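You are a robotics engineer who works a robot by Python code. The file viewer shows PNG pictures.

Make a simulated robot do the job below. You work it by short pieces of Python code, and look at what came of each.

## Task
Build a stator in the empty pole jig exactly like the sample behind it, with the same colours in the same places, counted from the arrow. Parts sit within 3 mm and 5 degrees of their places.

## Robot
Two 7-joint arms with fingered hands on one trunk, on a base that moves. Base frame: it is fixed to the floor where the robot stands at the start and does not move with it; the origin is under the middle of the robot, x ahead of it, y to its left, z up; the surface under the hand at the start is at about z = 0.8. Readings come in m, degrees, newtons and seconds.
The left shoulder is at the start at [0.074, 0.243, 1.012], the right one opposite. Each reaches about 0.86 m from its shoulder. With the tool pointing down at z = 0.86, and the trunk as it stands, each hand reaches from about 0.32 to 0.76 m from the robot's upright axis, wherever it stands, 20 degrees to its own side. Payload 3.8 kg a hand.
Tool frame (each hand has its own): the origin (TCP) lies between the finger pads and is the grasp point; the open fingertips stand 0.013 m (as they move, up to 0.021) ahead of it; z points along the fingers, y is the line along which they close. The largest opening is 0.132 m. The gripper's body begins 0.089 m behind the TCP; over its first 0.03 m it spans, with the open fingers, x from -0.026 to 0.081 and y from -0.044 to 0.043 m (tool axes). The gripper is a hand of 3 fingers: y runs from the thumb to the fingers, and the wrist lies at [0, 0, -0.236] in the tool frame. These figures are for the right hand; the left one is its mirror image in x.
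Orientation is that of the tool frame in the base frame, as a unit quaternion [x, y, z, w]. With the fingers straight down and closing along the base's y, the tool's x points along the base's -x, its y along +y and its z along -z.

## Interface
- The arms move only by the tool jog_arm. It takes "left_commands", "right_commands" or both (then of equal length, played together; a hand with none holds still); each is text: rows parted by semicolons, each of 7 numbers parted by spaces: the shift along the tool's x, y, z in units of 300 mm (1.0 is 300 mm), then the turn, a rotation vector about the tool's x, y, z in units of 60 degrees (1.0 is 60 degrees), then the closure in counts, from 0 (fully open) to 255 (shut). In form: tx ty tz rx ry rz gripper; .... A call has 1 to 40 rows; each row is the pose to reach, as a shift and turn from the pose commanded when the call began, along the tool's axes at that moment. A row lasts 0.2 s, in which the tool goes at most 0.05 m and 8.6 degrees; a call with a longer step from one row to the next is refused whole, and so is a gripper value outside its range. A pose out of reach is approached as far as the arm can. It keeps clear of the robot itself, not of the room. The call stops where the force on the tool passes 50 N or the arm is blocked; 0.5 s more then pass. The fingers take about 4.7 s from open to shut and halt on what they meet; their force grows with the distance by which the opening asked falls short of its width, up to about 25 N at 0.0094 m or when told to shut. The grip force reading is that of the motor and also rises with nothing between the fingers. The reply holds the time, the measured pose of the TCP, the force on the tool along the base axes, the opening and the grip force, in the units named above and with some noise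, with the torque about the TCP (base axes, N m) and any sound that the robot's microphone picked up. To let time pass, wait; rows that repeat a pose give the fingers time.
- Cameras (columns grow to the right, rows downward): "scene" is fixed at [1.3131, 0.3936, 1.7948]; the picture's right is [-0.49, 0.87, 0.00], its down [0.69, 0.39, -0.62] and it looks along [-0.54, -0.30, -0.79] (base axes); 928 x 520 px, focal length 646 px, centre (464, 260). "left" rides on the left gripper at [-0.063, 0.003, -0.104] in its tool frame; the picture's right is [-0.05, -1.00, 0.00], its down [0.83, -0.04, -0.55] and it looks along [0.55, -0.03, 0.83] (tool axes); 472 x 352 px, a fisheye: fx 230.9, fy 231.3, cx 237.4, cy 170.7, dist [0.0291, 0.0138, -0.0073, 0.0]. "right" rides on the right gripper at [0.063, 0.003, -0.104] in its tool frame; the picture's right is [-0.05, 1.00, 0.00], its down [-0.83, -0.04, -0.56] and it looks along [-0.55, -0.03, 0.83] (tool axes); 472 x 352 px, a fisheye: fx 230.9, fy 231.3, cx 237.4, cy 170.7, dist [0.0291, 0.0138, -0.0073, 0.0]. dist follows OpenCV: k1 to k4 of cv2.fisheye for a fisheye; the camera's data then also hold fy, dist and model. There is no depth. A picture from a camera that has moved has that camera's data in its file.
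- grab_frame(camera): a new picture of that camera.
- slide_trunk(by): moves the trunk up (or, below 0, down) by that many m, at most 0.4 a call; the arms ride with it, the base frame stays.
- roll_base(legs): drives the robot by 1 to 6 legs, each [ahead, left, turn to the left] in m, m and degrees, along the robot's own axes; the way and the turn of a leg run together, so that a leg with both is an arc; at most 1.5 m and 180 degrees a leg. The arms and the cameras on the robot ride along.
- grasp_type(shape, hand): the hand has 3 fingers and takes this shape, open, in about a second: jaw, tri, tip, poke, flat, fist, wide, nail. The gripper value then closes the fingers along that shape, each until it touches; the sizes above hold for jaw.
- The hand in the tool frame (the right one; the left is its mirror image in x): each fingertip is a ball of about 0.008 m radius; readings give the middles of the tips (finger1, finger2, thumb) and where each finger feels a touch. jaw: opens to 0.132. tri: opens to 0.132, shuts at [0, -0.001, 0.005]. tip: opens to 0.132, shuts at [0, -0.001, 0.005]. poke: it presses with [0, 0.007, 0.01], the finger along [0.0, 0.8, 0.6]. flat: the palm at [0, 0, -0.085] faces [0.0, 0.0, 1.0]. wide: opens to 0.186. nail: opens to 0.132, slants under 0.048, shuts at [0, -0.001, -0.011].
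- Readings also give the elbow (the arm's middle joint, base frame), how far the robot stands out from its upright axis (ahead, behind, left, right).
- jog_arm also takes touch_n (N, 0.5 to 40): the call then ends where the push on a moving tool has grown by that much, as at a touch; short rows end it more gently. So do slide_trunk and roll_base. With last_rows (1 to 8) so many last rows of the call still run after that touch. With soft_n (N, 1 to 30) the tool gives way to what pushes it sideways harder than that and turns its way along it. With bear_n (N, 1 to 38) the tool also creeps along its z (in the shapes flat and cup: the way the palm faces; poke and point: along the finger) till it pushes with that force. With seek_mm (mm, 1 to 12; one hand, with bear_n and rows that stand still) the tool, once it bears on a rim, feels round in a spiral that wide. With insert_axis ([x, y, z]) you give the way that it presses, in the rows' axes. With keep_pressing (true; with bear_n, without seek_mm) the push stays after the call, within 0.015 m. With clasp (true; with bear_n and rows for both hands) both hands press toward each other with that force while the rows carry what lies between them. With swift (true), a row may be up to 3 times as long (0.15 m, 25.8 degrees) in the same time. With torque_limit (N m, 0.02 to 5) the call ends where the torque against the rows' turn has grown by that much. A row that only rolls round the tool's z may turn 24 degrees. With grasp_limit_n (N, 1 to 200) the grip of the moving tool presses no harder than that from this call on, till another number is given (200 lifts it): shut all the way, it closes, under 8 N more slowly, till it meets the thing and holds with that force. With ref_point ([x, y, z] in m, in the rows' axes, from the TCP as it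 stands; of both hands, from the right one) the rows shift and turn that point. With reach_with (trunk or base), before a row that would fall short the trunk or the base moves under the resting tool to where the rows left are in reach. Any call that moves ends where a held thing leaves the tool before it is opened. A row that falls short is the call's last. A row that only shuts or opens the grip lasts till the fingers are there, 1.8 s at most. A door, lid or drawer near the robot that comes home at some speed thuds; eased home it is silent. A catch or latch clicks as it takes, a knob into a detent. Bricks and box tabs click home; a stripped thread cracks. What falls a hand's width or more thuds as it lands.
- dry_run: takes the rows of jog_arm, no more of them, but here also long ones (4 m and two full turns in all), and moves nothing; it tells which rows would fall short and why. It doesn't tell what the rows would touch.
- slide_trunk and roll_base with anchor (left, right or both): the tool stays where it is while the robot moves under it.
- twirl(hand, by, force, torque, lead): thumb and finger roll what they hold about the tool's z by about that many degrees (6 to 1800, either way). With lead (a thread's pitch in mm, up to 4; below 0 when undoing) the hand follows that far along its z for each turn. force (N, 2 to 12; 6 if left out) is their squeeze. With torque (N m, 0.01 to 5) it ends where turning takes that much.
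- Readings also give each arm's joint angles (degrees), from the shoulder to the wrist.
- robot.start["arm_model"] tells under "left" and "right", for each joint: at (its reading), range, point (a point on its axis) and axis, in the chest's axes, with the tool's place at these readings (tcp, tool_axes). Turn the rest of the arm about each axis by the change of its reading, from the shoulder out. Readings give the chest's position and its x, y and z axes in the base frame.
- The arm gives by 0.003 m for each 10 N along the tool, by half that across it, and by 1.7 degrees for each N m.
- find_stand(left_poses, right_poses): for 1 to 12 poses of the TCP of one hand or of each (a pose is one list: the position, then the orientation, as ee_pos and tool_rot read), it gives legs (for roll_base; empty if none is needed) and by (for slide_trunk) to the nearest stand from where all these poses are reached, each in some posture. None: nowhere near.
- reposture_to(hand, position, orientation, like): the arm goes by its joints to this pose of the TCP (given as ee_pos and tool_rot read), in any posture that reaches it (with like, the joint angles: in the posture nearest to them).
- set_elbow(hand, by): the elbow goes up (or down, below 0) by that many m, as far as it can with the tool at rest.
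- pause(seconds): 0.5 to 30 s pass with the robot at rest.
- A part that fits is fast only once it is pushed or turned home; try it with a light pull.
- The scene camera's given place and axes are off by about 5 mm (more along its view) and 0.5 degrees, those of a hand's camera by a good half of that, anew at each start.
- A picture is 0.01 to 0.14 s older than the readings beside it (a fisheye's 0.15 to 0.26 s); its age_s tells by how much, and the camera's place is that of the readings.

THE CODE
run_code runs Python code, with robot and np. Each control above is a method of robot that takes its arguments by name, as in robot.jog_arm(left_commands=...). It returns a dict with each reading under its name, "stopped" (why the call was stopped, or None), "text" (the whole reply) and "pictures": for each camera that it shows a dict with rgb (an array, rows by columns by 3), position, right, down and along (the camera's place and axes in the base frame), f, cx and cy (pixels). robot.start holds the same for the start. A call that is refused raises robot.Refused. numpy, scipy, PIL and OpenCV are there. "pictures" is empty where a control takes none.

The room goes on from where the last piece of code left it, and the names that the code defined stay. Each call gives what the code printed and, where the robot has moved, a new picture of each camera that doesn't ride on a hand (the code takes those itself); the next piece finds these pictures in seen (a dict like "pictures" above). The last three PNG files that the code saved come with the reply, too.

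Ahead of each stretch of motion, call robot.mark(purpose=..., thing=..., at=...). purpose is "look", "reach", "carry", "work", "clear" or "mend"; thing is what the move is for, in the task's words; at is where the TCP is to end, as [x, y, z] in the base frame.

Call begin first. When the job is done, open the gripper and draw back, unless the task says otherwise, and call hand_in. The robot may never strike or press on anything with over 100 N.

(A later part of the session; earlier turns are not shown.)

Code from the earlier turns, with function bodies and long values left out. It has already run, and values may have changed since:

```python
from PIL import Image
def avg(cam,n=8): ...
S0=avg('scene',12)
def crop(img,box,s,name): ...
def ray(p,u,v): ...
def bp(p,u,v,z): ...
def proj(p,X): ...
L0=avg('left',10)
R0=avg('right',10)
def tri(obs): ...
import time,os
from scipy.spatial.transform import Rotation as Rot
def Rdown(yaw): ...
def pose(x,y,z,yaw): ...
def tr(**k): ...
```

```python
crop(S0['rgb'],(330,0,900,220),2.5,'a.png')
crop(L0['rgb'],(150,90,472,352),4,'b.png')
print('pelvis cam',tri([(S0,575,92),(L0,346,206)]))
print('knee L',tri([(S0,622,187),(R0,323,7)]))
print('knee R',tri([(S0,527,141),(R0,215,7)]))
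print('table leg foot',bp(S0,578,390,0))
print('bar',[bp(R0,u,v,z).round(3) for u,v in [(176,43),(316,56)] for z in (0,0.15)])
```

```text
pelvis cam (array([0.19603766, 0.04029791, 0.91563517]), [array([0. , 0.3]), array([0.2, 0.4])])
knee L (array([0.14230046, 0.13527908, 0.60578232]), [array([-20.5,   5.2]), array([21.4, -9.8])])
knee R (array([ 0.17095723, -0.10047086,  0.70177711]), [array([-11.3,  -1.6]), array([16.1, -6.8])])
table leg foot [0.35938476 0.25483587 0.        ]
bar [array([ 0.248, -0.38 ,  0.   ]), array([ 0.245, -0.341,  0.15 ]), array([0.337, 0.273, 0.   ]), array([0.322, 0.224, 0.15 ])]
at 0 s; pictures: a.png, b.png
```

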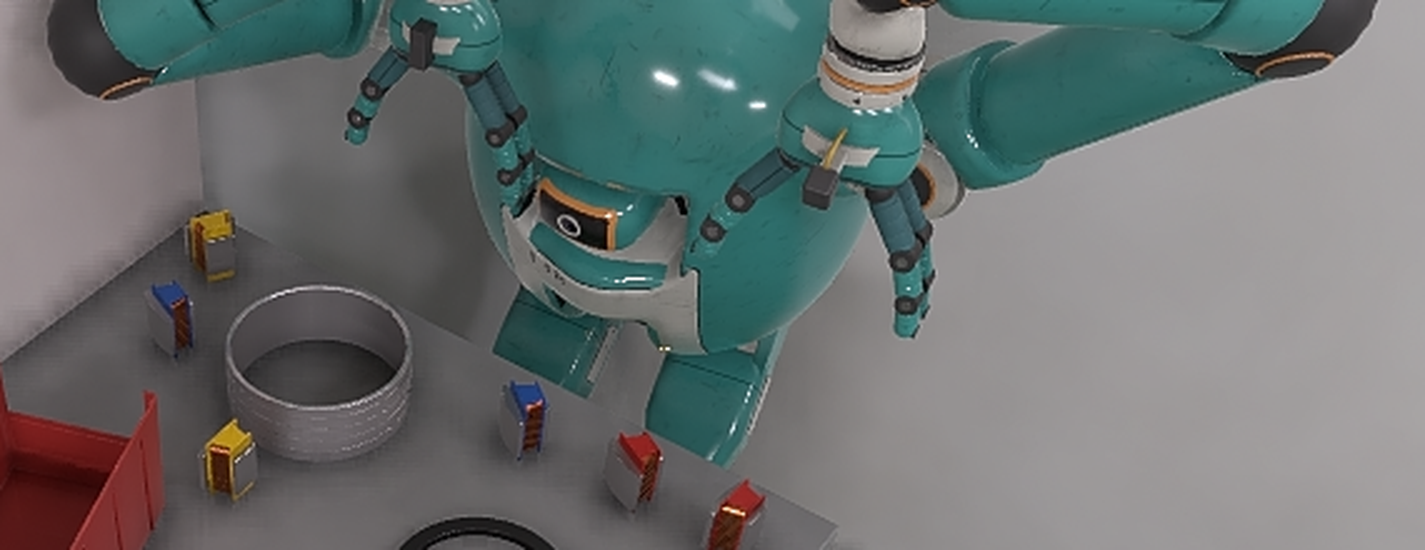

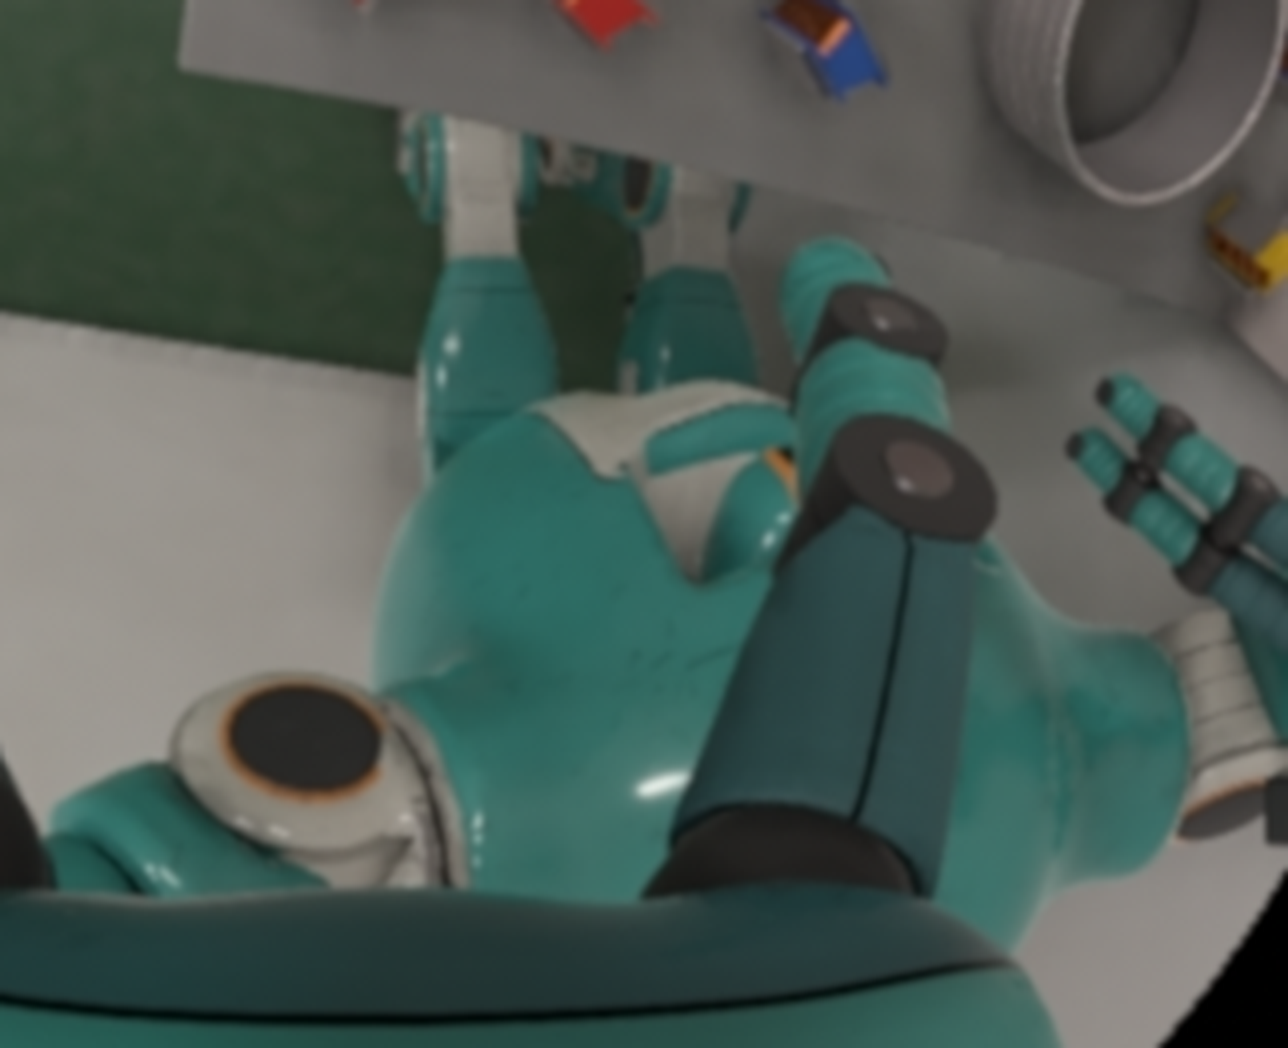

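```python
src='''
import numpy as np, cv2
from scipy.spatial.transform import Rotation as Rot
from PIL import Image
SH=dict(ri=-0.0140,r2=-0.010,r1=0.010,ro=0.018,tf=0.0015,ws=0.0145,wi=0.015,wo=0.020,wc=0.014,wp=0.012,wy=0.024,z0=0.006,z1=0.042,H=0.054,sag=0.004,hc=0.001)
def prism(poly,z0,z1,cls):
    n=len(poly); F=[]
    F.append((np.array([[x,y,z1] for x,y in poly]),np.array([0,0,1.]),cls+'t'))
    for i in range(n):
        a=poly[i]; b=poly[(i+1)%n]; nn=np.array([b[1]-a[1],a[0]-b[0],0.])
        F.append((np.array([[a[0],a[1],z0],[b[0],b[1],z0],[b[0],b[1],z1],[a[0],a[1],z1]]),nn,cls+'s%d'%i))
    return F
def box(a,b,w): return [(a,-w),(b,-w),(b,w),(a,w)]
def pole_slabs(s):
    ts=np.linspace(-1,1,7)
    yoke=[(s['r1'],-s['wy']+0.001)]+[(s['ro']-s['sag']*t*t,s['wy']*t) for t in ts]+[(s['r1'],s['wy']-0.001)]
    a=s['r2']+s['tf']; b=s['r1']-s['tf']
    return [((s['ri'],s['r2']),prism(box(s['ri'],s['r2'],s['ws']),s['z0'],s['z1'],'Ga')),
            ((s['r2'],a),prism(box(s['r2'],a,s['wi']),0,s['H'],'Ca')),
            ((a,b),prism(box(a,b,s['wc']),0.002,s['H']-s['hc'],'Wa')+prism(box(a,b,s['wp']),s['H']-s['hc'],s['H'],'Cb')),
            ((b,s['r1']),prism(box(b,s['r1'],s['wo']),0,s['H'],'Cc')),
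            ((s['r1'],s['ro']),prism(yoke,s['z0'],s['z1'],'Gb'))]
def pole_faces(p,P,Rm,s):
    c=Rm.T@(p['position']-P); sl=pole_slabs(s)
    sl.sort(key=lambda q:-max(q[0][0]-c[0],c[0]-q[0][1]))
    out=[]
    for _,F in sl:
        for V,n,l in F:
            if (c-V[0])@n>0:
                if l[0]=='C' and l[2]=='t': l='Cbt'
                out.append((proj(p,V@Rm.T+P),l))
    return out
def Rz(d): return Rot.from_euler('z',d,degrees=True).as_matrix()
def coverage(faces,bx,ss=6,sig=0.7):
    x0,y0,x1,y1=bx; W=x1-x0; H=y1-y0
    lab=np.zeros((H*ss,W*ss),np.uint8); names=['bg']
    for uv,l in faces:
        if l not in names: names.append(l)
        uvs=uv if isinstance(uv,list) else [uv]
        pts=[np.round((((q-[x0,y0])*ss-0.5).clip(-3e4,3e4))*16).astype(np.int32) for q in uvs]
        cv2.fillPoly(lab,pts,names.index(l),cv2.LINE_8,4)
    C=np.stack([cv2.resize((lab==i).astype(np.float32),(W,H),interpolation=cv2.INTER_AREA) for i in range(len(names))],0)
    C=np.stack([cv2.GaussianBlur(c,(0,0),sig) for c in C],-1)
    return C,names
def fbox(faces,shape,m=5):
    uv=np.vstack([np.vstack(f[0]) if isinstance(f[0],list) else f[0] for f in faces]); a=np.floor(uv.min(0)-m).astype(int); b=np.ceil(uv.max(0)+m).astype(int)
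    return (max(a[0],0),max(a[1],0),min(b[0],shape[1]),min(b[1],shape[0]))
COL=dict(R=(160,42,42),Y=(205,165,35),B=(42,68,150))
def pole_res(p,P,Rm,s,bx,col,lam=0.3,mask=None,ret=False,shadow=True,ss=6):
    faces=pole_faces(p,P,Rm,s); C,names=coverage(faces,bx,ss,p.get('sig',0.7))
    x0,y0,x1,y1=bx; I=p['rgb'][y0:y1,x0:x1].astype(float); H,W=I.shape[:2]
    yy,xx=np.mgrid[0:H,0:W]; xx=xx/W-0.5; yy=yy/H-0.5; bg=C[...,0]
    ex=[bg*xx,bg*yy,bg*xx*yy,bg*xx*xx,bg*yy*yy]
    if shadow:
        fp=np.array([[s['ri'],-s['ws'],0],[s['ro'],-s['wy'],0],[s['ro'],s['wy'],0],[s['ri'],s['ws'],0]])@Rm.T+P
        sc=p['f']/np.linalg.norm(P-p['position'])
        sh=coverage([(proj(p,fp),'x')],bx,2,0.005*sc)[0][...,1]
        ex+=[bg*sh,bg*cv2.GaussianBlur(sh,(0,0),0.012*sc)]
    A=np.concatenate([C,np.stack(ex,-1)],-1).reshape(H*W,-1); y=I.reshape(-1,3)
    g=np.median(np.concatenate([I[0],I[-1],I[:,0],I[:,-1]]),0)
    pr=np.array([g if n=='bg' else g if n[0]=='G' else (85,40,22) if n[0]=='W' else np.array(COL[col])*(1 if n[2]=='t' else 0.7) for n in names]+[(0,0,0)]*len(ex),float)
    lm=np.array([lam]*len(names)+[lam*0.03]*len(ex))
    w=np.ones(H*W) if mask is None else mask[y0:y1,x0:x1].reshape(-1).astype(float)
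    Aw=A*w[:,None]
    c=np.linalg.solve(Aw.T@A+np.diag(lm),Aw.T@y+lm[:,None]*pr)
    r=(A@c-y)*w[:,None]
    if ret: return (A@c).reshape(H,W,3).clip(0,255).astype(np.uint8)
    r=r.reshape(-1); r=r/np.sqrt(1+np.abs(r)/20)
    return np.append(r,np.sqrt((lm[:,None]*(c-pr)**2).sum())*(0.5 if lam>2 else 0))
def gn(f,x0,steps,it=8,verbose=False,cov=False):
    x=np.array(x0,float); steps=np.array(steps,float); r=f(x); mu=1e-3
    for k in range(it):
        J=np.stack([(f(x+np.eye(len(x))[i]*steps[i])-f(x-np.eye(len(x))[i]*steps[i]))/2 for i in range(len(x))],1)
        Hs=J.T@J; g=J.T@r; d=-np.linalg.solve(Hs+mu*np.diag(np.diag(Hs))+1e-9*np.eye(len(x)),g)
        best=None
        for a in (2,1,0.4):
            r2=f(x+a*d*steps)
            if r2@r2<r@r and (best is None or r2@r2<best[1]@best[1]): best=(a,r2)
        if best is None: break
        x=x+best[0]*d*steps; r=best[1]
        if verbose: print(k,r@r)
        if np.abs(d*best[0]).max()<0.05: break
    return (x,r@r/len(r))
def overlay(p,faces,bx,s,col=(0,255,0)):
    x0,y0,x1,y1=bx; im=cv2.resize(p['rgb'][y0:y1,x0:x1],None,fx=s,fy=s,interpolation=cv2.INTER_CUBIC).copy()
    for uv,l in faces:
        for q in (uv if isinstance(uv,list) else [uv]):
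            cv2.polylines(im,[np.round(((q-[x0,y0])*s-0.5)*16).astype(np.int32)],True,col,1,cv2.LINE_AA,4)
    return im
def tile(ims,name,n=5,sz=300):
    T=np.zeros(((len(ims)+n-1)//n*sz,n*sz,3),np.uint8)
    for i,im in enumerate(ims):
        k=sz/max(im.shape[:2]); im=cv2.resize(im,(min(sz,int(im.shape[1]*k)),min(sz,int(im.shape[0]*k))),interpolation=cv2.INTER_AREA if k<1 else cv2.INTER_CUBIC)
        T[i//n*sz:i//n*sz+im.shape[0],i%n*sz:i%n*sz+im.shape[1]]=im
    Image.fromarray(T).save(name)
'''
exec(src)
S0['sig']=0.55; L0['sig']=1.1; R0['sig']=0.7
ZT=0.795
px=dict(B1=(541.6,158),R1=(586,179),R2=(627,200),Y1=(587,250),R3=(494.4,281),B2=(531,319),Y3=(414.6,87.9),B3=(397.9,117.9),Y2=(422.1,175))
PO={}; ims=[]; t0=time.time()
for n,uv in px.items():
    P=bp(S0,*uv,ZT+SH['H']); P[2]=ZT
    bx=fbox(pole_faces(S0,P,Rz(0),SH)+pole_faces(S0,P,Rz(120),SH)+pole_faces(S0,P,Rz(240),SH),S0['rgb'].shape,3)
    cs=[(np.sum(pole_res(S0,P,Rz(a),SH,bx,n[0],lam=5)**2),a) for a in range(0,360,15)]
    cs.sort(); res=[]
    for a in (cs[0][1],cs[0][1]+180):
        res.append(gn(lambda x:pole_res(S0,np.array([x[0],x[1],ZT]),Rz(x[2]),SH,bx,n[0]),[P[0],P[1],a],[6e-4,6e-4,3]))
    res.sort(key=lambda q:q[1]); x=res[0][0]; PO[n]=x
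    print(n,x.round(4),[round(q[1],1) for q in res])
    ims.append(overlay(S0,pole_faces(S0,np.array([x[0],x[1],ZT]),Rz(x[2]),SH),bx,8))
tile(ims,'a.png'); print(time.time()-t0)
```

```text
B1 [3.491000e-01 3.980000e-02 3.122548e+02] [np.float64(49.3), np.float64(56.1)]
R1 [3.588000e-01 1.469000e-01 3.211989e+02] [np.float64(47.0), np.float64(53.4)]
R2 [3.790000e-01 2.414000e-01 2.609955e+02] [np.float64(51.5), np.float64(54.9)]
Y1 [  0.5373   0.2206 103.7772] [np.float64(51.5), np.float64(56.3)]
R3 [ 0.6839  0.1023 38.298 ] [np.float64(33.0), np.float64(45.7)]
B2 [  0.7253   0.1958 174.1466] [np.float64(48.4), np.float64(69.0)]
Y3 [  0.282   -0.3181 232.145 ] [np.float64(71.6), np.float64(81.3)]
B3 [ 3.883000e-01 -2.956000e-01  3.284783e+02] [np.float64(26.1), np.float64(32.9)]
Y2 [ 5.178000e-01 -1.538000e-01  2.693536e+02] [np.float64(100.8), np.float64(105.7)]
1.5899574756622314
at 0 s; pictures: a.png
```

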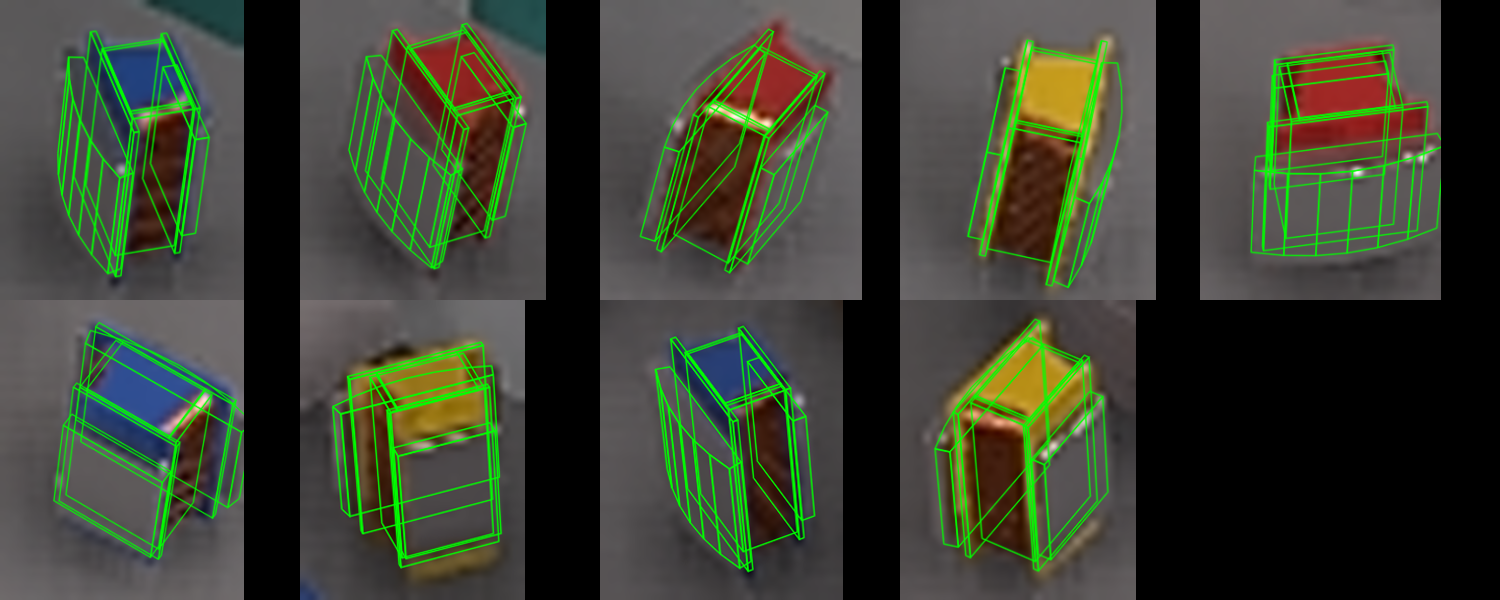

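```python
np.set_printoptions(suppress=True,precision=4,linewidth=150)
SH.update(H=0.060,z0=0.009,z1=0.048,wo=0.019,wi=0.014,ws=0.014,wc=0.0135,wp=0.011,wy=0.023)
views=[('S',n) for n in PO]+[('L',n) for n in ('R2','R1','B1','Y2')]+[('R',n) for n in ('Y3','B1','Y2','R2')]
cams=dict(S=S0,L=L0,R=R0)
def P3(x,z=None): return np.array([x[0],x[1],ZT if z is None else z])
def polymask(shape,polys):
    m=np.ones(shape[:2],np.uint8)
    for q in polys: cv2.fillPoly(m,[np.array(q,np.int32)],0)
    return m
masks=dict(S=polymask(S0['rgb'].shape,[[(420,150),(421,163),(428,174),(436,180),(450,186),(460,150)],[(520,130),(526,144),(568,162),(570,130)],[(585,160),(587,174),(620,190),(670,213),(670,150)],[(390,101),(406,90),(425,91),(440,97),(440,70),(390,70)]]),
 L=polymask(L0['rgb'].shape,[[(410,56),(428,51),(450,56),(472,66),(472,90),(410,90)],[(445,0),(472,34),(472,0)]]),
 R=polymask(R0['rgb'].shape,[[(40,57),(53,57),(63,118),(70,145),(40,145)],[(180,200),(240,195),(240,207),(225,213),(205,215),(180,212)],[(348,128),(351,118),(360,114),(375,116),(385,116),(412,139),(411,152),(400,165),(340,165),(345,152),(355,150)],[(447,119),(424,168),(472,168),(472,119)]]))
V={}; ims=[]
for c,n in views:
    p=cams[c]; x=PO[n].copy(); x[:2]+=[0.002,0.001]
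    for k in range(2):
        bx=fbox(pole_faces(p,P3(x),Rz(x[2]),SH),p['rgb'].shape,4)
        x,e=gn(lambda x:pole_res(p,P3(x),Rz(x[2]),SH,bx,n[0],mask=masks[c],lam=[20,1][k]),x,[6e-4,6e-4,2],it=12)
    V[c,n]=(x,bx); print(c,n,x,round(e,1))
    ims.append(overlay(p,pole_faces(p,P3(x),Rz(x[2]),SH),bx,8))
keys=['ri','r1','ro','tf','ws','wi','wo','wc','wp','wy','z0','z1','H','sag','hc']
def mk(v):
    s=dict(zip(keys,v)); s['r2']=-s['r1']; return s
for rnd in range(5):
    v0=np.array([SH[k] for k in keys])
    v,e=gn(lambda v:np.concatenate([pole_res(cams[c],P3(V[c,n][0]),Rz(V[c,n][0][2]),mk(v),V[c,n][1],n[0],mask=masks[c],lam=1) for c,n in views]+[(v-v0)*2e4]),v0,[4e-4]*len(keys),it=3)
    SH.update(mk(v))
    for c,n in views:
        x,bx=V[c,n]; x,_=gn(lambda x:pole_res(cams[c],P3(x),Rz(x[2]),SH,bx,n[0],mask=masks[c],lam=1),x,[5e-4,5e-4,2]); V[c,n]=(x,bx)
    print(e,{k:round(SH[k]*1000,1) for k in keys})
ims=[]
for c,n in views:
    x,bx=V[c,n]; print(c,n,x); p=cams[c]
    if c!='S' or n in('Y3','R3'):
        ims+= [p['rgb'][bx[1]:bx[3],bx[0]:bx[2]],pole_res(p,P3(x),Rz(x[2]),SH,bx,n[0],mask=masks[c],lam=1,ret=True)]
tile(ims,'a.png',n=6,sz=260)
```

```text
S B1 [  0.3543   0.0419 312.9283] 33.5
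S R1 [  0.3642   0.1481 322.8092] 29.1
S R2 [  0.3812   0.2427 254.6485] 55.4
S Y1 [  0.541    0.2211 104.2478] 58.4
S R3 [ 0.6873  0.1045 38.1436] 30.4
S B2 [  0.7284   0.1964 177.4916] 46.3
S Y3 [  0.2874  -0.3141 233.6812] 34.5
S B3 [  0.3925  -0.2931 329.942 ] 25.9
S Y2 [  0.5226  -0.151  263.3568] 76.1
L R2 [  0.3754   0.2338 256.6822] 30.2
L R1 [  0.3609   0.1401 326.775 ] 18.7
L B1 [  0.3519   0.0338 314.358 ] 18.5
L Y2 [  0.5207  -0.1583 257.6365] 22.4
R Y3 [  0.2887  -0.3253 230.1982] 44.1
R B1 [  0.3557   0.0338 312.7526] 46.6
R Y2 [  0.5238  -0.1598 259.295 ] 45.7
R R2 [  0.3807   0.2355 255.8447] 34.4
33.51029092049905 {'ri': np.float64(-14.9), 'r1': np.float64(10.5), 'ro': np.float64(18.8), 'tf': np.float64(2.4), 'ws': np.float64(13.8), 'wi': np.float64(12.5), 'wo': np.float64(18.3), 'wc': np.float64(13.6), 'wp': np.float64(10.9), 'wy': np.float64(24.2), 'z0': np.float64(9.9), 'z1': np.float64(49.9), 'H': np.float64(60.0), 'sag': np.float64(2.8), 'hc': np.float64(5.1)}
32.0679097270495 {'ri': np.float64(-14.9), 'r1': np.float64(10.5), 'ro': np.float64(18.8), 'tf': np.float64(2.4), 'ws': np.float64(13.8), 'wi': np.float64(12.5), 'wo': np.float64(18.3), 'wc': np.float64(13.6), 'wp': np.float64(10.9), 'wy': np.float64(24.2), 'z0': np.float64(9.9), 'z1': np.float64(49.9), 'H': np.float64(60.0), 'sag': np.float64(2.8), 'hc': np.float64(5.1)}
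32.0679097270495 {'ri': np.float64(-14.9), 'r1': np.float64(10.5), 'ro': np.float64(18.8), 'tf': np.float64(2.4), 'ws': np.float64(13.8), 'wi': np.float64(12.5), 'wo': np.float64(18.3), 'wc': np.float64(13.6), 'wp': np.float64(10.9), 'wy': np.float64(24.2), 'z0': np.float64(9.9), 'z1': np.float64(49.9), 'H': np.float64(60.0), 'sag': np.float64(2.8), 'hc': np.float64(5.1)}
32.0679097270495 {'ri': np.float64(-14.9), 'r1': np.float64(10.5), 'ro': np.float64(18.8), 'tf': np.float64(2.4), 'ws': np.float64(13.8), 'wi': np.float64(12.5), 'wo': np.float64(18.3), 'wc': np.float64(13.6), 'wp': np.float64(10.9), 'wy': np.float64(24.2), 'z0': np.float64(9.9), 'z1': np.float64(49.9), 'H': np.float64(60.0), 'sag': np.float64(2.8), 'hc': np.float64(5.1)}
32.0679097270495 {'ri': np.float64(-14.9), 'r1': np.float64(10.5), 'ro': np.float64(18.8), 'tf': np.float64(2.4), 'ws': np.float64(13.8), 'wi': np.float64(12.5), 'wo': np.float64(18.3), 'wc': np.float64(13.6), 'wp': np.float64(10.9), 'wy': np.float64(24.2), 'z0': np.float64(9.9), 'z1': np.float64(49.9), 'H': np.float64(60.0), 'sag': np.float64(2.8), 'hc': np.float64(5.1)}
S B1 [  0.3542   0.0418 313.2576]
S R1 [  0.3642   0.1481 322.8092]
S R2 [  0.3804   0.2427 258.987 ]
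S Y1 [  0.541    0.2211 104.2478]
S R3 [ 0.6875  0.1045 38.5993]
S B2 [  0.7283   0.1964 177.2228]
S Y3 [  0.2872  -0.314  233.8844]
S B3 [  0.3925  -0.2931 329.7369]
S Y2 [  0.5227  -0.1504 264.4874]
L R2 [  0.3749   0.2342 257.3251]
L R1 [  0.3603   0.1397 325.9911]
L B1 [  0.3517   0.0328 316.6768]
L Y2 [  0.5207  -0.1583 257.6365]
R Y3 [  0.2891  -0.3256 232.4284]
R B1 [  0.3555   0.0337 312.2484]
R Y2 [  0.5247  -0.1596 262.1961]
R R2 [  0.3801   0.2354 255.7735]
at 0 s; pictures: a.png
```

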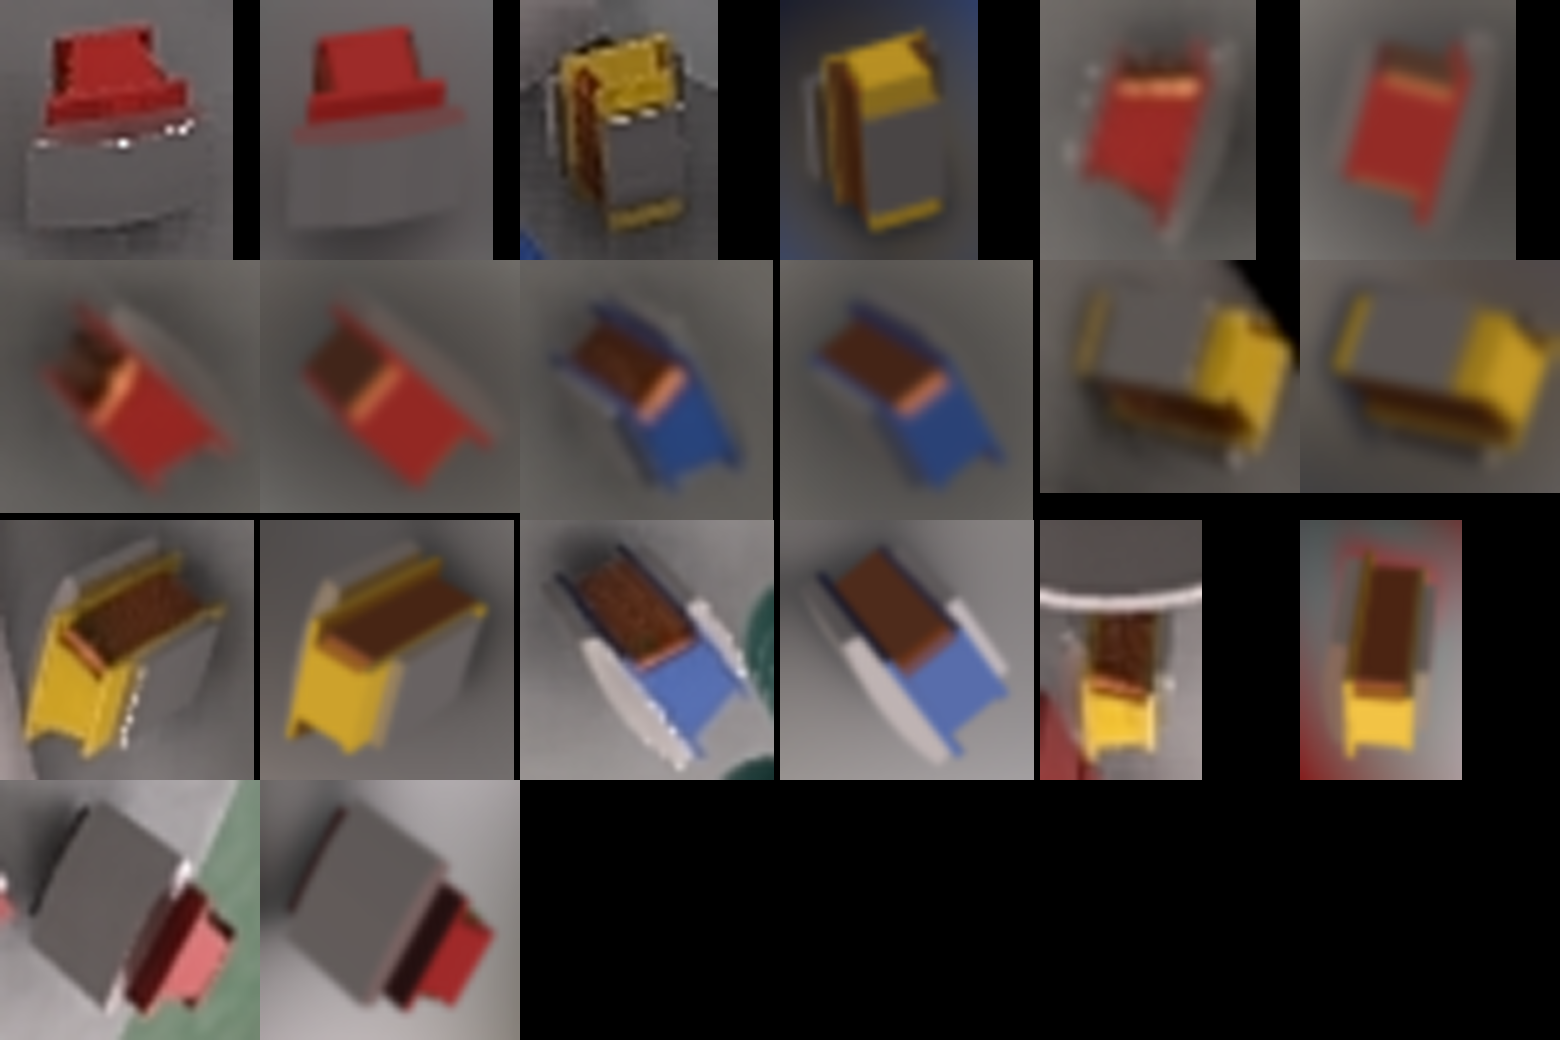

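```python
def trap(a,b,wa,wb): return [(a,-wa),(b,-wb),(b,wb),(a,wa)]
def pole_slabs(s):
    ts=np.linspace(-1,1,5)
    yoke=[(s['r1'],-s['wy']+0.0015)]+[(s['ro']-s['sag']*t*t,s['wy']*t) for t in ts]+[(s['r1'],s['wy']-0.0015)]
    a=s['r2']+s['tf']; b=s['r1']-s['tf']
    return [((s['ri'],s['r2']),prism(box(s['ri'],s['r2'],s['ws']),s['z0'],s['z1'],'Ga')),
            ((s['r2'],a),prism(box(s['r2'],a,s['wi']),0,s['H'],'Ca')),
            ((a,b),prism(trap(a,b,s['wc']-s['tc'],s['wc']+s['tc']),0.002,s['H']-s['hc'],'Wa')+prism(trap(a,b,s['wp']-s['tp'],s['wp']+s['tp']),s['H']-s['hc'],s['H'],'Cb')),
            ((b,s['r1']),prism(box(b,s['r1'],s['wo']),0,s['H'],'Cc')),
            ((s['r1'],s['ro']),prism(yoke,s['z0'],s['z1'],'Gb'))]
def psearch(f,x0,steps,levels=3,maxit=12):
    x=np.array(x0,float); st=np.array(steps,float); c=lambda x:(lambda r:r@r/len(r))(f(x)); b=c(x)
    for l in range(levels):
        for it in range(maxit):
            xo=x.copy()
            for i in range(len(x)):
                for sg in (1,-1):
                    y=x.copy(); y[i]+=sg*st[i]; e=c(y)
                    if e<b: x,b=y,e; break
            if (x==xo).all(): break
            y=2*x-xo; e=c(y)
            if e<b: x,b=y,e
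        st/=2
    return x,b
def opt(f,x0,steps):
    x,_=gn(f,x0,steps); return psearch(f,x,np.array(steps)*0.8)
SH.update(tf=0.0015,wi=0.014,wo=0.020,wc=0.014,tc=0.0025,wp=0.0115,tp=0.002,hc=0.002,sag=0.0038,r1=0.0105,r2=-0.0105)
keys=['ri','r1','ro','tf','ws','wi','wo','wc','tc','wp','tp','wy','z0','z1','H','sag','hc']
t0=time.time()
for rnd in range(3):
    for c,n in views:
        x,bx=V[c,n]; x,_=opt(lambda x:pole_res(cams[c],P3(x),Rz(x[2]),SH,bx,n[0],mask=masks[c],lam=1),x,[5e-4,5e-4,2]); V[c,n]=(x,bx)
    v0=np.array([SH[k] for k in keys])
    v,e=psearch(lambda v:np.concatenate([pole_res(cams[c],P3(V[c,n][0]),Rz(V[c,n][0][2]),mk(v),V[c,n][1],n[0],mask=masks[c],lam=1) for c,n in views]),v0,[3e-4]*len(keys),levels=2,maxit=3)
    SH.update(mk(v))
    print(e,{k:round(float(SH[k])*1000,1) for k in keys},time.time()-t0)
ims=[]
for c,n in views:
    x,bx=V[c,n]; print(c,n,x); p=cams[c]
    if c!='S' or n in('Y3','R3'):
        ims+= [p['rgb'][bx[1]:bx[3],bx[0]:bx[2]],pole_res(p,P3(x),Rz(x[2]),SH,bx,n[0],mask=masks[c],lam=1,ret=True)]
tile(ims,'a.png',n=6,sz=260)
crop(S0['rgb'],(105,300,255,440),9,'b.png')
```

```text
30.332991066982505 {'ri': -14.9, 'r1': 10.5, 'ro': 18.8, 'tf': 1.8, 'ws': 13.8, 'wi': 13.9, 'wo': 18.8, 'wc': 13.8, 'tc': 2.6, 'wp': 11.2, 'tp': 2.3, 'wy': 24.2, 'z0': 9.9, 'z1': 49.9, 'H': 60.0, 'sag': 2.6, 'hc': 3.2} 5.719741344451904
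29.282539526533313 {'ri': -14.9, 'r1': 10.5, 'ro': 18.8, 'tf': 1.8, 'ws': 13.8, 'wi': 13.1, 'wo': 18.8, 'wc': 14.0, 'tc': 2.8, 'wp': 11.2, 'tp': 2.3, 'wy': 24.2, 'z0': 9.9, 'z1': 49.9, 'H': 60.0, 'sag': 2.5, 'hc': 3.8} 11.217257738113403
28.8767517009992 {'ri': -14.9, 'r1': 10.5, 'ro': 18.8, 'tf': 1.8, 'ws': 13.8, 'wi': 13.1, 'wo': 18.8, 'wc': 14.0, 'tc': 2.8, 'wp': 11.2, 'tp': 2.3, 'wy': 24.2, 'z0': 9.9, 'z1': 49.9, 'H': 60.0, 'sag': 2.5, 'hc': 4.1} 14.92184591293335
S B1 [  0.354    0.0415 314.2412]
S R1 [  0.3641   0.1482 321.8861]
S R2 [  0.3815   0.243  258.4996]
S Y1 [  0.5416   0.2214 104.5331]
S R3 [ 0.6877  0.1044 37.8996]
S B2 [  0.7286   0.1967 176.4396]
S Y3 [  0.2874  -0.3142 232.2212]
S B3 [  0.3927  -0.2927 329.6207]
S Y2 [  0.5234  -0.1499 264.2426]
L R2 [  0.3747   0.2344 257.0176]
L R1 [  0.3604   0.14   323.5836]
L B1 [  0.3511   0.0333 313.8415]
L Y2 [  0.5209  -0.1586 259.3605]
R Y3 [  0.2888  -0.3259 231.6911]
R B1 [  0.3554   0.0337 312.5831]
R Y2 [  0.5248  -0.1596 262.4473]
R R2 [  0.38     0.2354 256.1735]
at 0 s; pictures: a.png, b.png
```

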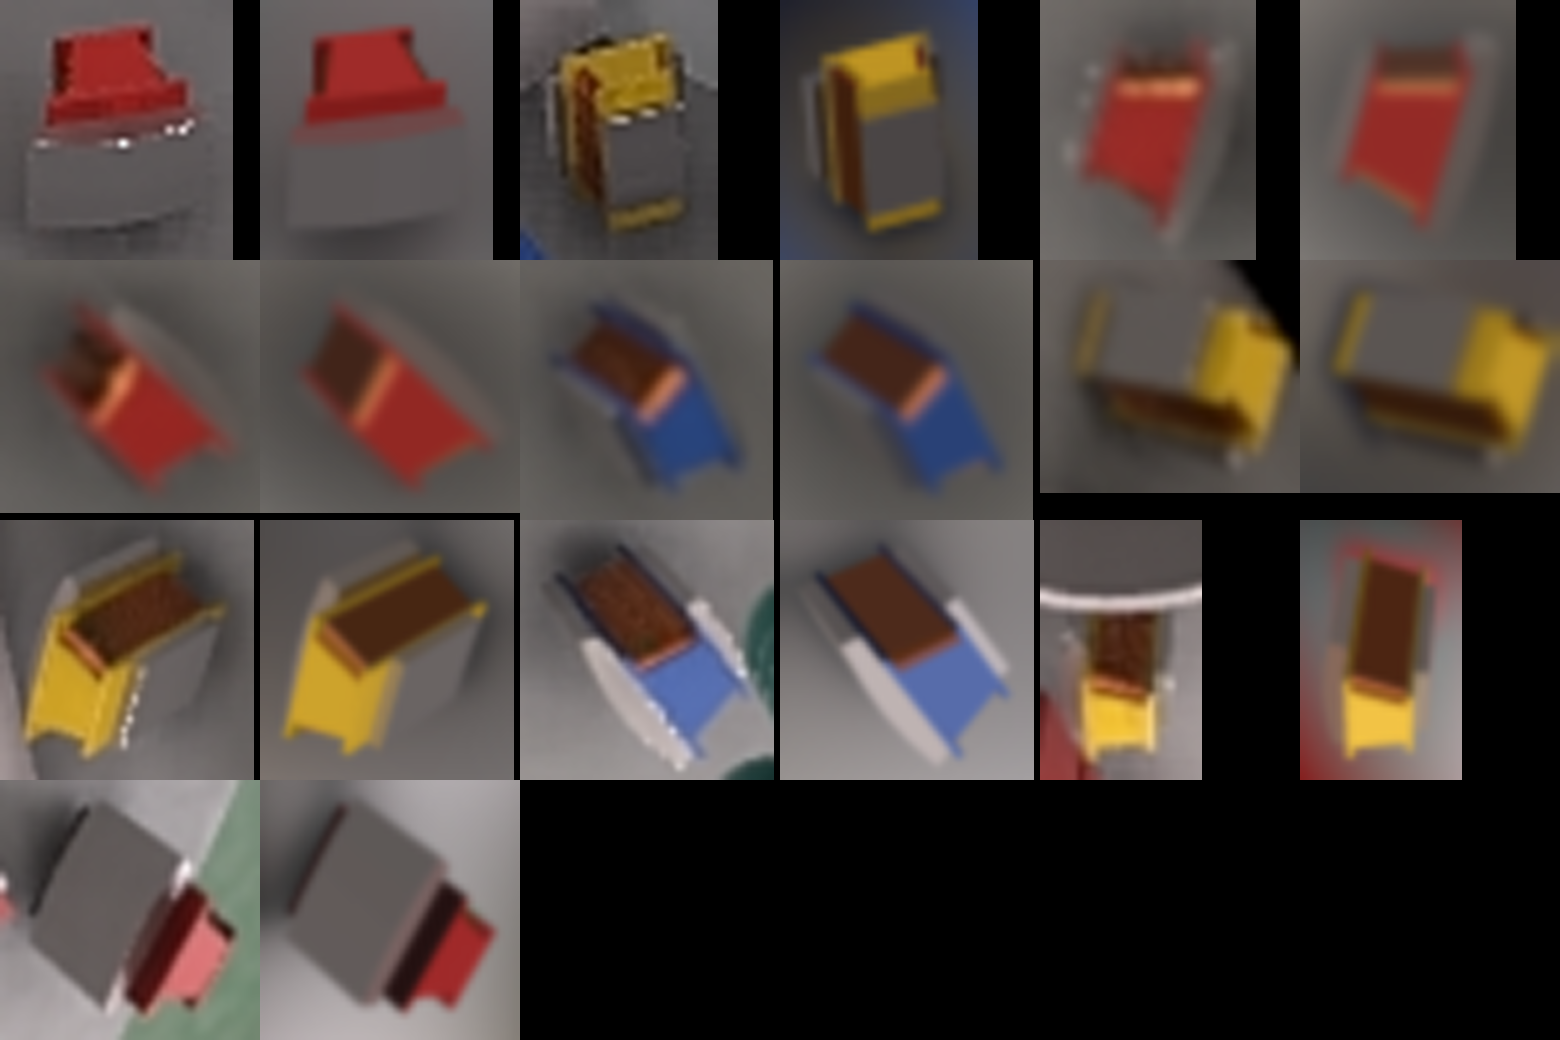

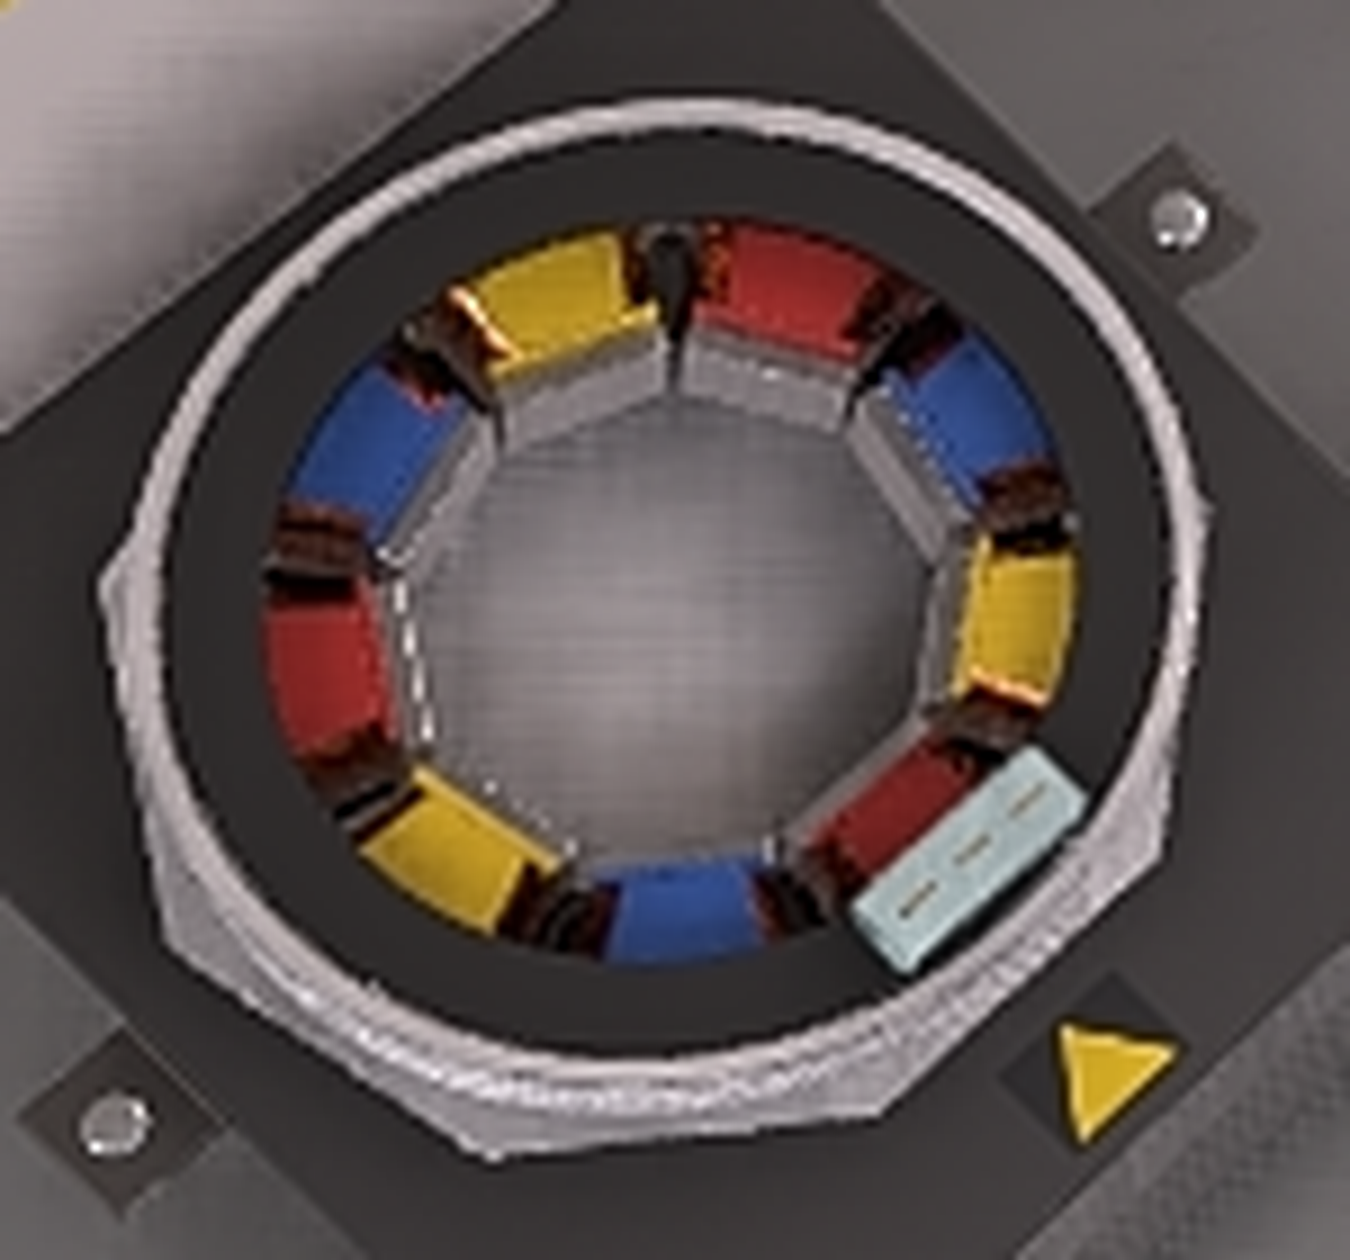

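```python
from scipy.optimize import least_squares
from scipy.ndimage import map_coordinates, gaussian_filter1d
def gray(p):
    if 'g' not in p: p['g']=p['rgb'].astype(float).mean(2)
    return p['g']
def edges(p,X,T,pol,rng=3,thr=3,mask=None):
    # X points, T a neighbour point on the curve; normal = tangent turned; pol +1: brighter along +normal
    uv=proj(p,X); t=proj(p,T)-uv; t/=np.linalg.norm(t,axis=1)[:,None]; n=np.stack([-t[:,1],t[:,0]],1)
    s=np.arange(-rng-1,rng+1.01,0.25); q=uv[:,None]+s[None,:,None]*n[:,None]
    pr=map_coordinates(gray(p),[q[...,1]-0.5,q[...,0]-0.5],order=3,mode='nearest')
    g=gaussian_filter1d(pr,1.5,axis=1,order=1)*4
    pol=np.broadcast_to(pol,len(X)); g=np.where(pol[:,None]==0,np.abs(g),g*pol[:,None])
    i=g[:,4:-4].argmax(1)+4; k=np.arange(len(X)); a,b,c=g[k,i-1],g[k,i],g[k,i+1]
    off=s[i]+0.25*0.5*(a-c)/np.minimum(a-2*b+c,-1e-9)
    H,W=gray(p).shape
    ok=(b>thr)&(b>=a)&(b>=c)&(uv[:,0]>4)&(uv[:,0]<W-4)&(uv[:,1]>4)&(uv[:,1]<H-4)
    if mask is not None: ok&=mask[uv[:,1].astype(int).clip(0,H-1),uv[:,0].astype(int).clip(0,W-1)]>0
    return uv+off[:,None].clip(-rng-1,rng+1)*n,n,ok
def circ(c,r,z,a): a=np.radians(a); return np.stack([c[0]+r*np.cos(a),c[1]+r*np.sin(a),z+0*a],1)
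def fitcirc(p,c,r,z,pol,a=np.arange(0,360,3.),rng=(4,2,1.5),mask=None,fixr=False):
    x=np.array([c[0],c[1],r])
    for g in rng:
        e,n,ok=edges(p,circ(x,x[2],z,a),circ(x,x[2],z,a+0.5),pol,g,mask=mask)
        o=least_squares(lambda x:np.append(((proj(p,circ(x,x[2],z,a))-e)*n).sum(1)[ok],(x[2]-r)*(1e5 if fixr else 0)),x,loss='cauchy',f_scale=0.4,x_scale=1e-3); x=o.x
    return x,ok.sum(),round(np.median(np.abs(o.fun)),2)
def gon(c,yaw,ap,z,fr=np.linspace(-0.7,0.7,7),N=9,d=0):
    out=[]
    for k in range(N):
        a=np.radians(yaw+360/N*k); e=np.array([np.cos(a),np.sin(a)]); t=np.array([-e[1],e[0]])
        for f in fr: out.append([*(np.array(c[:2])+ap*e+(f*ap*np.tan(np.pi/N)+d)*t),z])
    return np.array(out)
# jig corners
J=lambda u,v,z:bp(S0,300+u/6,300+v/6,z)
pl=np.array([J(*q,ZT+0.012) for q in [(563,90),(1140,487),(683,1043),(88,567)]]); print('plate',pl,pl.mean(0),[ (round(np.linalg.norm(pl[i]-pl[i-1]),4),round(np.degrees(np.arctan2(*(pl[i]-pl[i-1])[1::-1])),1)) for i in range(4)])
print('arrow',J(890,722,ZT+0.012))
x=np.array([*pl.mean(0)[:2],85,0.086])
for g in (5,3,1.5):
    e,n,ok=edges(S0,gon(x,x[2],x[3],ZT+0.021),gon(x,x[2],x[3],ZT+0.021,d=1e-3),-1,g)
    o=least_squares(lambda x:((proj(S0,gon(x,x[2],x[3],ZT+0.021))-e)*n).sum(1)[ok],x,loss='cauchy',f_scale=0.4,x_scale=[1e-3,1e-3,1,1e-3]); x=o.x
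print('jig',x,np.median(np.abs(o.fun))); JG=x.copy()
for zt in (0.055,0.06,0.065):
    for nm,p in cams.items():
        c=(0.385,-0.138+(0.009 if nm=='S' else 0))
        print('housing',zt,nm,fitcirc(p,c,0.080,ZT+zt,-1,rng=(8,4,2,1.5)),fitcirc(p,c,0.076,ZT+zt,1,rng=(8,4,2,1.5)))
for nm,p in cams.items():
    c=(0.527,0.076+(0.009 if nm=='S' else 0))
    print('bus',nm,fitcirc(p,c,0.074,ZT+0.004,1),fitcirc(p,c,0.06,ZT+0.004,-1))
# top views
def topview(p,c,z,half,n=700):
    g=np.linspace(half,-half,n); X=np.stack(np.broadcast_arrays(c[0]+g[:,None],c[1]+g[None,:],z),-1); uv=proj(p,X).astype(np.float32)-0.5
    return cv2.remap(p['rgb'],uv[...,0],uv[...,1],cv2.INTER_CUBIC)
tile([topview(S0,JG,ZT+0.021,0.14),topview(S0,bp(S0,179.5,366,0.93),0.93,0.14),topview(S0,(0.527,0.085),ZT+0.006,0.14),topview(S0,(0.385,-0.13),ZT+0.06,0.14)],'a.png',n=2,sz=700)
```

```text
plate [[ 0.8143 -0.0338  0.807 ]
 [ 0.8461  0.181   0.807 ]
 [ 1.0433  0.1529  0.807 ]
 [ 1.0114 -0.0622  0.807 ]] [0.9288 0.0595 0.807 ] [(np.float64(0.1991), np.float64(171.8)), (np.float64(0.2172), np.float64(81.6)), (np.float64(0.1992), np.float64(-8.1)), (np.float64(0.2175), np.float64(-98.4))]
arrow [0.9415 0.1551 0.807 ]
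jig [ 0.9286  0.0513 81.5381  0.0855] 0.23181243329241263
housing 0.055 S (array([ 0.3846, -0.1452,  0.0808]), np.int64(120), np.float64(0.12)) (array([ 0.385 , -0.1454,  0.0761]), np.int64(120), np.float64(0.11))
housing 0.055 L (array([ 0.3886, -0.1579,  0.0826]), np.int64(99), np.float64(0.14)) (array([ 0.3888, -0.1574,  0.0764]), np.int64(105), np.float64(0.17))
housing 0.055 R (array([ 0.3973, -0.1536,  0.0831]), np.int64(120), np.float64(0.15)) (array([ 0.3969, -0.1531,  0.0782]), np.int64(120), np.float64(0.09))
housing 0.06 S (array([ 0.3895, -0.1423,  0.0804]), np.int64(120), np.float64(0.12)) (array([ 0.3899, -0.1425,  0.0757]), np.int64(120), np.float64(0.11))
housing 0.06 L (array([ 0.3893, -0.152 ,  0.0813]), np.int64(99), np.float64(0.14)) (array([ 0.3895, -0.1514,  0.0752]), np.int64(105), np.float64(0.17))
housing 0.06 R (array([ 0.3941, -0.1524,  0.0816]), np.int64(120), np.float64(0.15)) (array([ 0.3937, -0.1519,  0.0768]), np.int64(120), np.float64(0.09))
housing 0.065 S (array([ 0.3945, -0.1395,  0.08  ]), np.int64(120), np.float64(0.12)) (array([ 0.3948, -0.1397,  0.0753]), np.int64(120), np.float64(0.11))
housing 0.065 L (array([ 0.3899, -0.146 ,  0.0801]), np.int64(99), np.float64(0.14)) (array([ 0.3902, -0.1455,  0.074 ]), np.int64(105), np.float64(0.17))
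housing 0.065 R (array([ 0.3908, -0.1513,  0.08  ]), np.int64(120), np.float64(0.15)) (array([ 0.3904, -0.1508,  0.0753]), np.int64(120), np.float64(0.09))
bus S (array([0.5236, 0.0826, 0.0769]), np.int64(119), np.float64(0.25)) (array([0.5242, 0.0824, 0.059 ]), np.int64(115), np.float64(0.25))
bus L (array([0.5228, 0.0749, 0.0771]), np.int64(52), np.float64(0.09)) (array([0.5189, 0.0752, 0.0585]), np.int64(52), np.float64(0.13))
bus R (array([0.5213, 0.0707, 0.072 ]), np.int64(76), np.float64(0.27)) (array([0.5265, 0.0734, 0.0581]), np.int64(105), np.float64(0.22))
at 0 s; pictures: a.png
```

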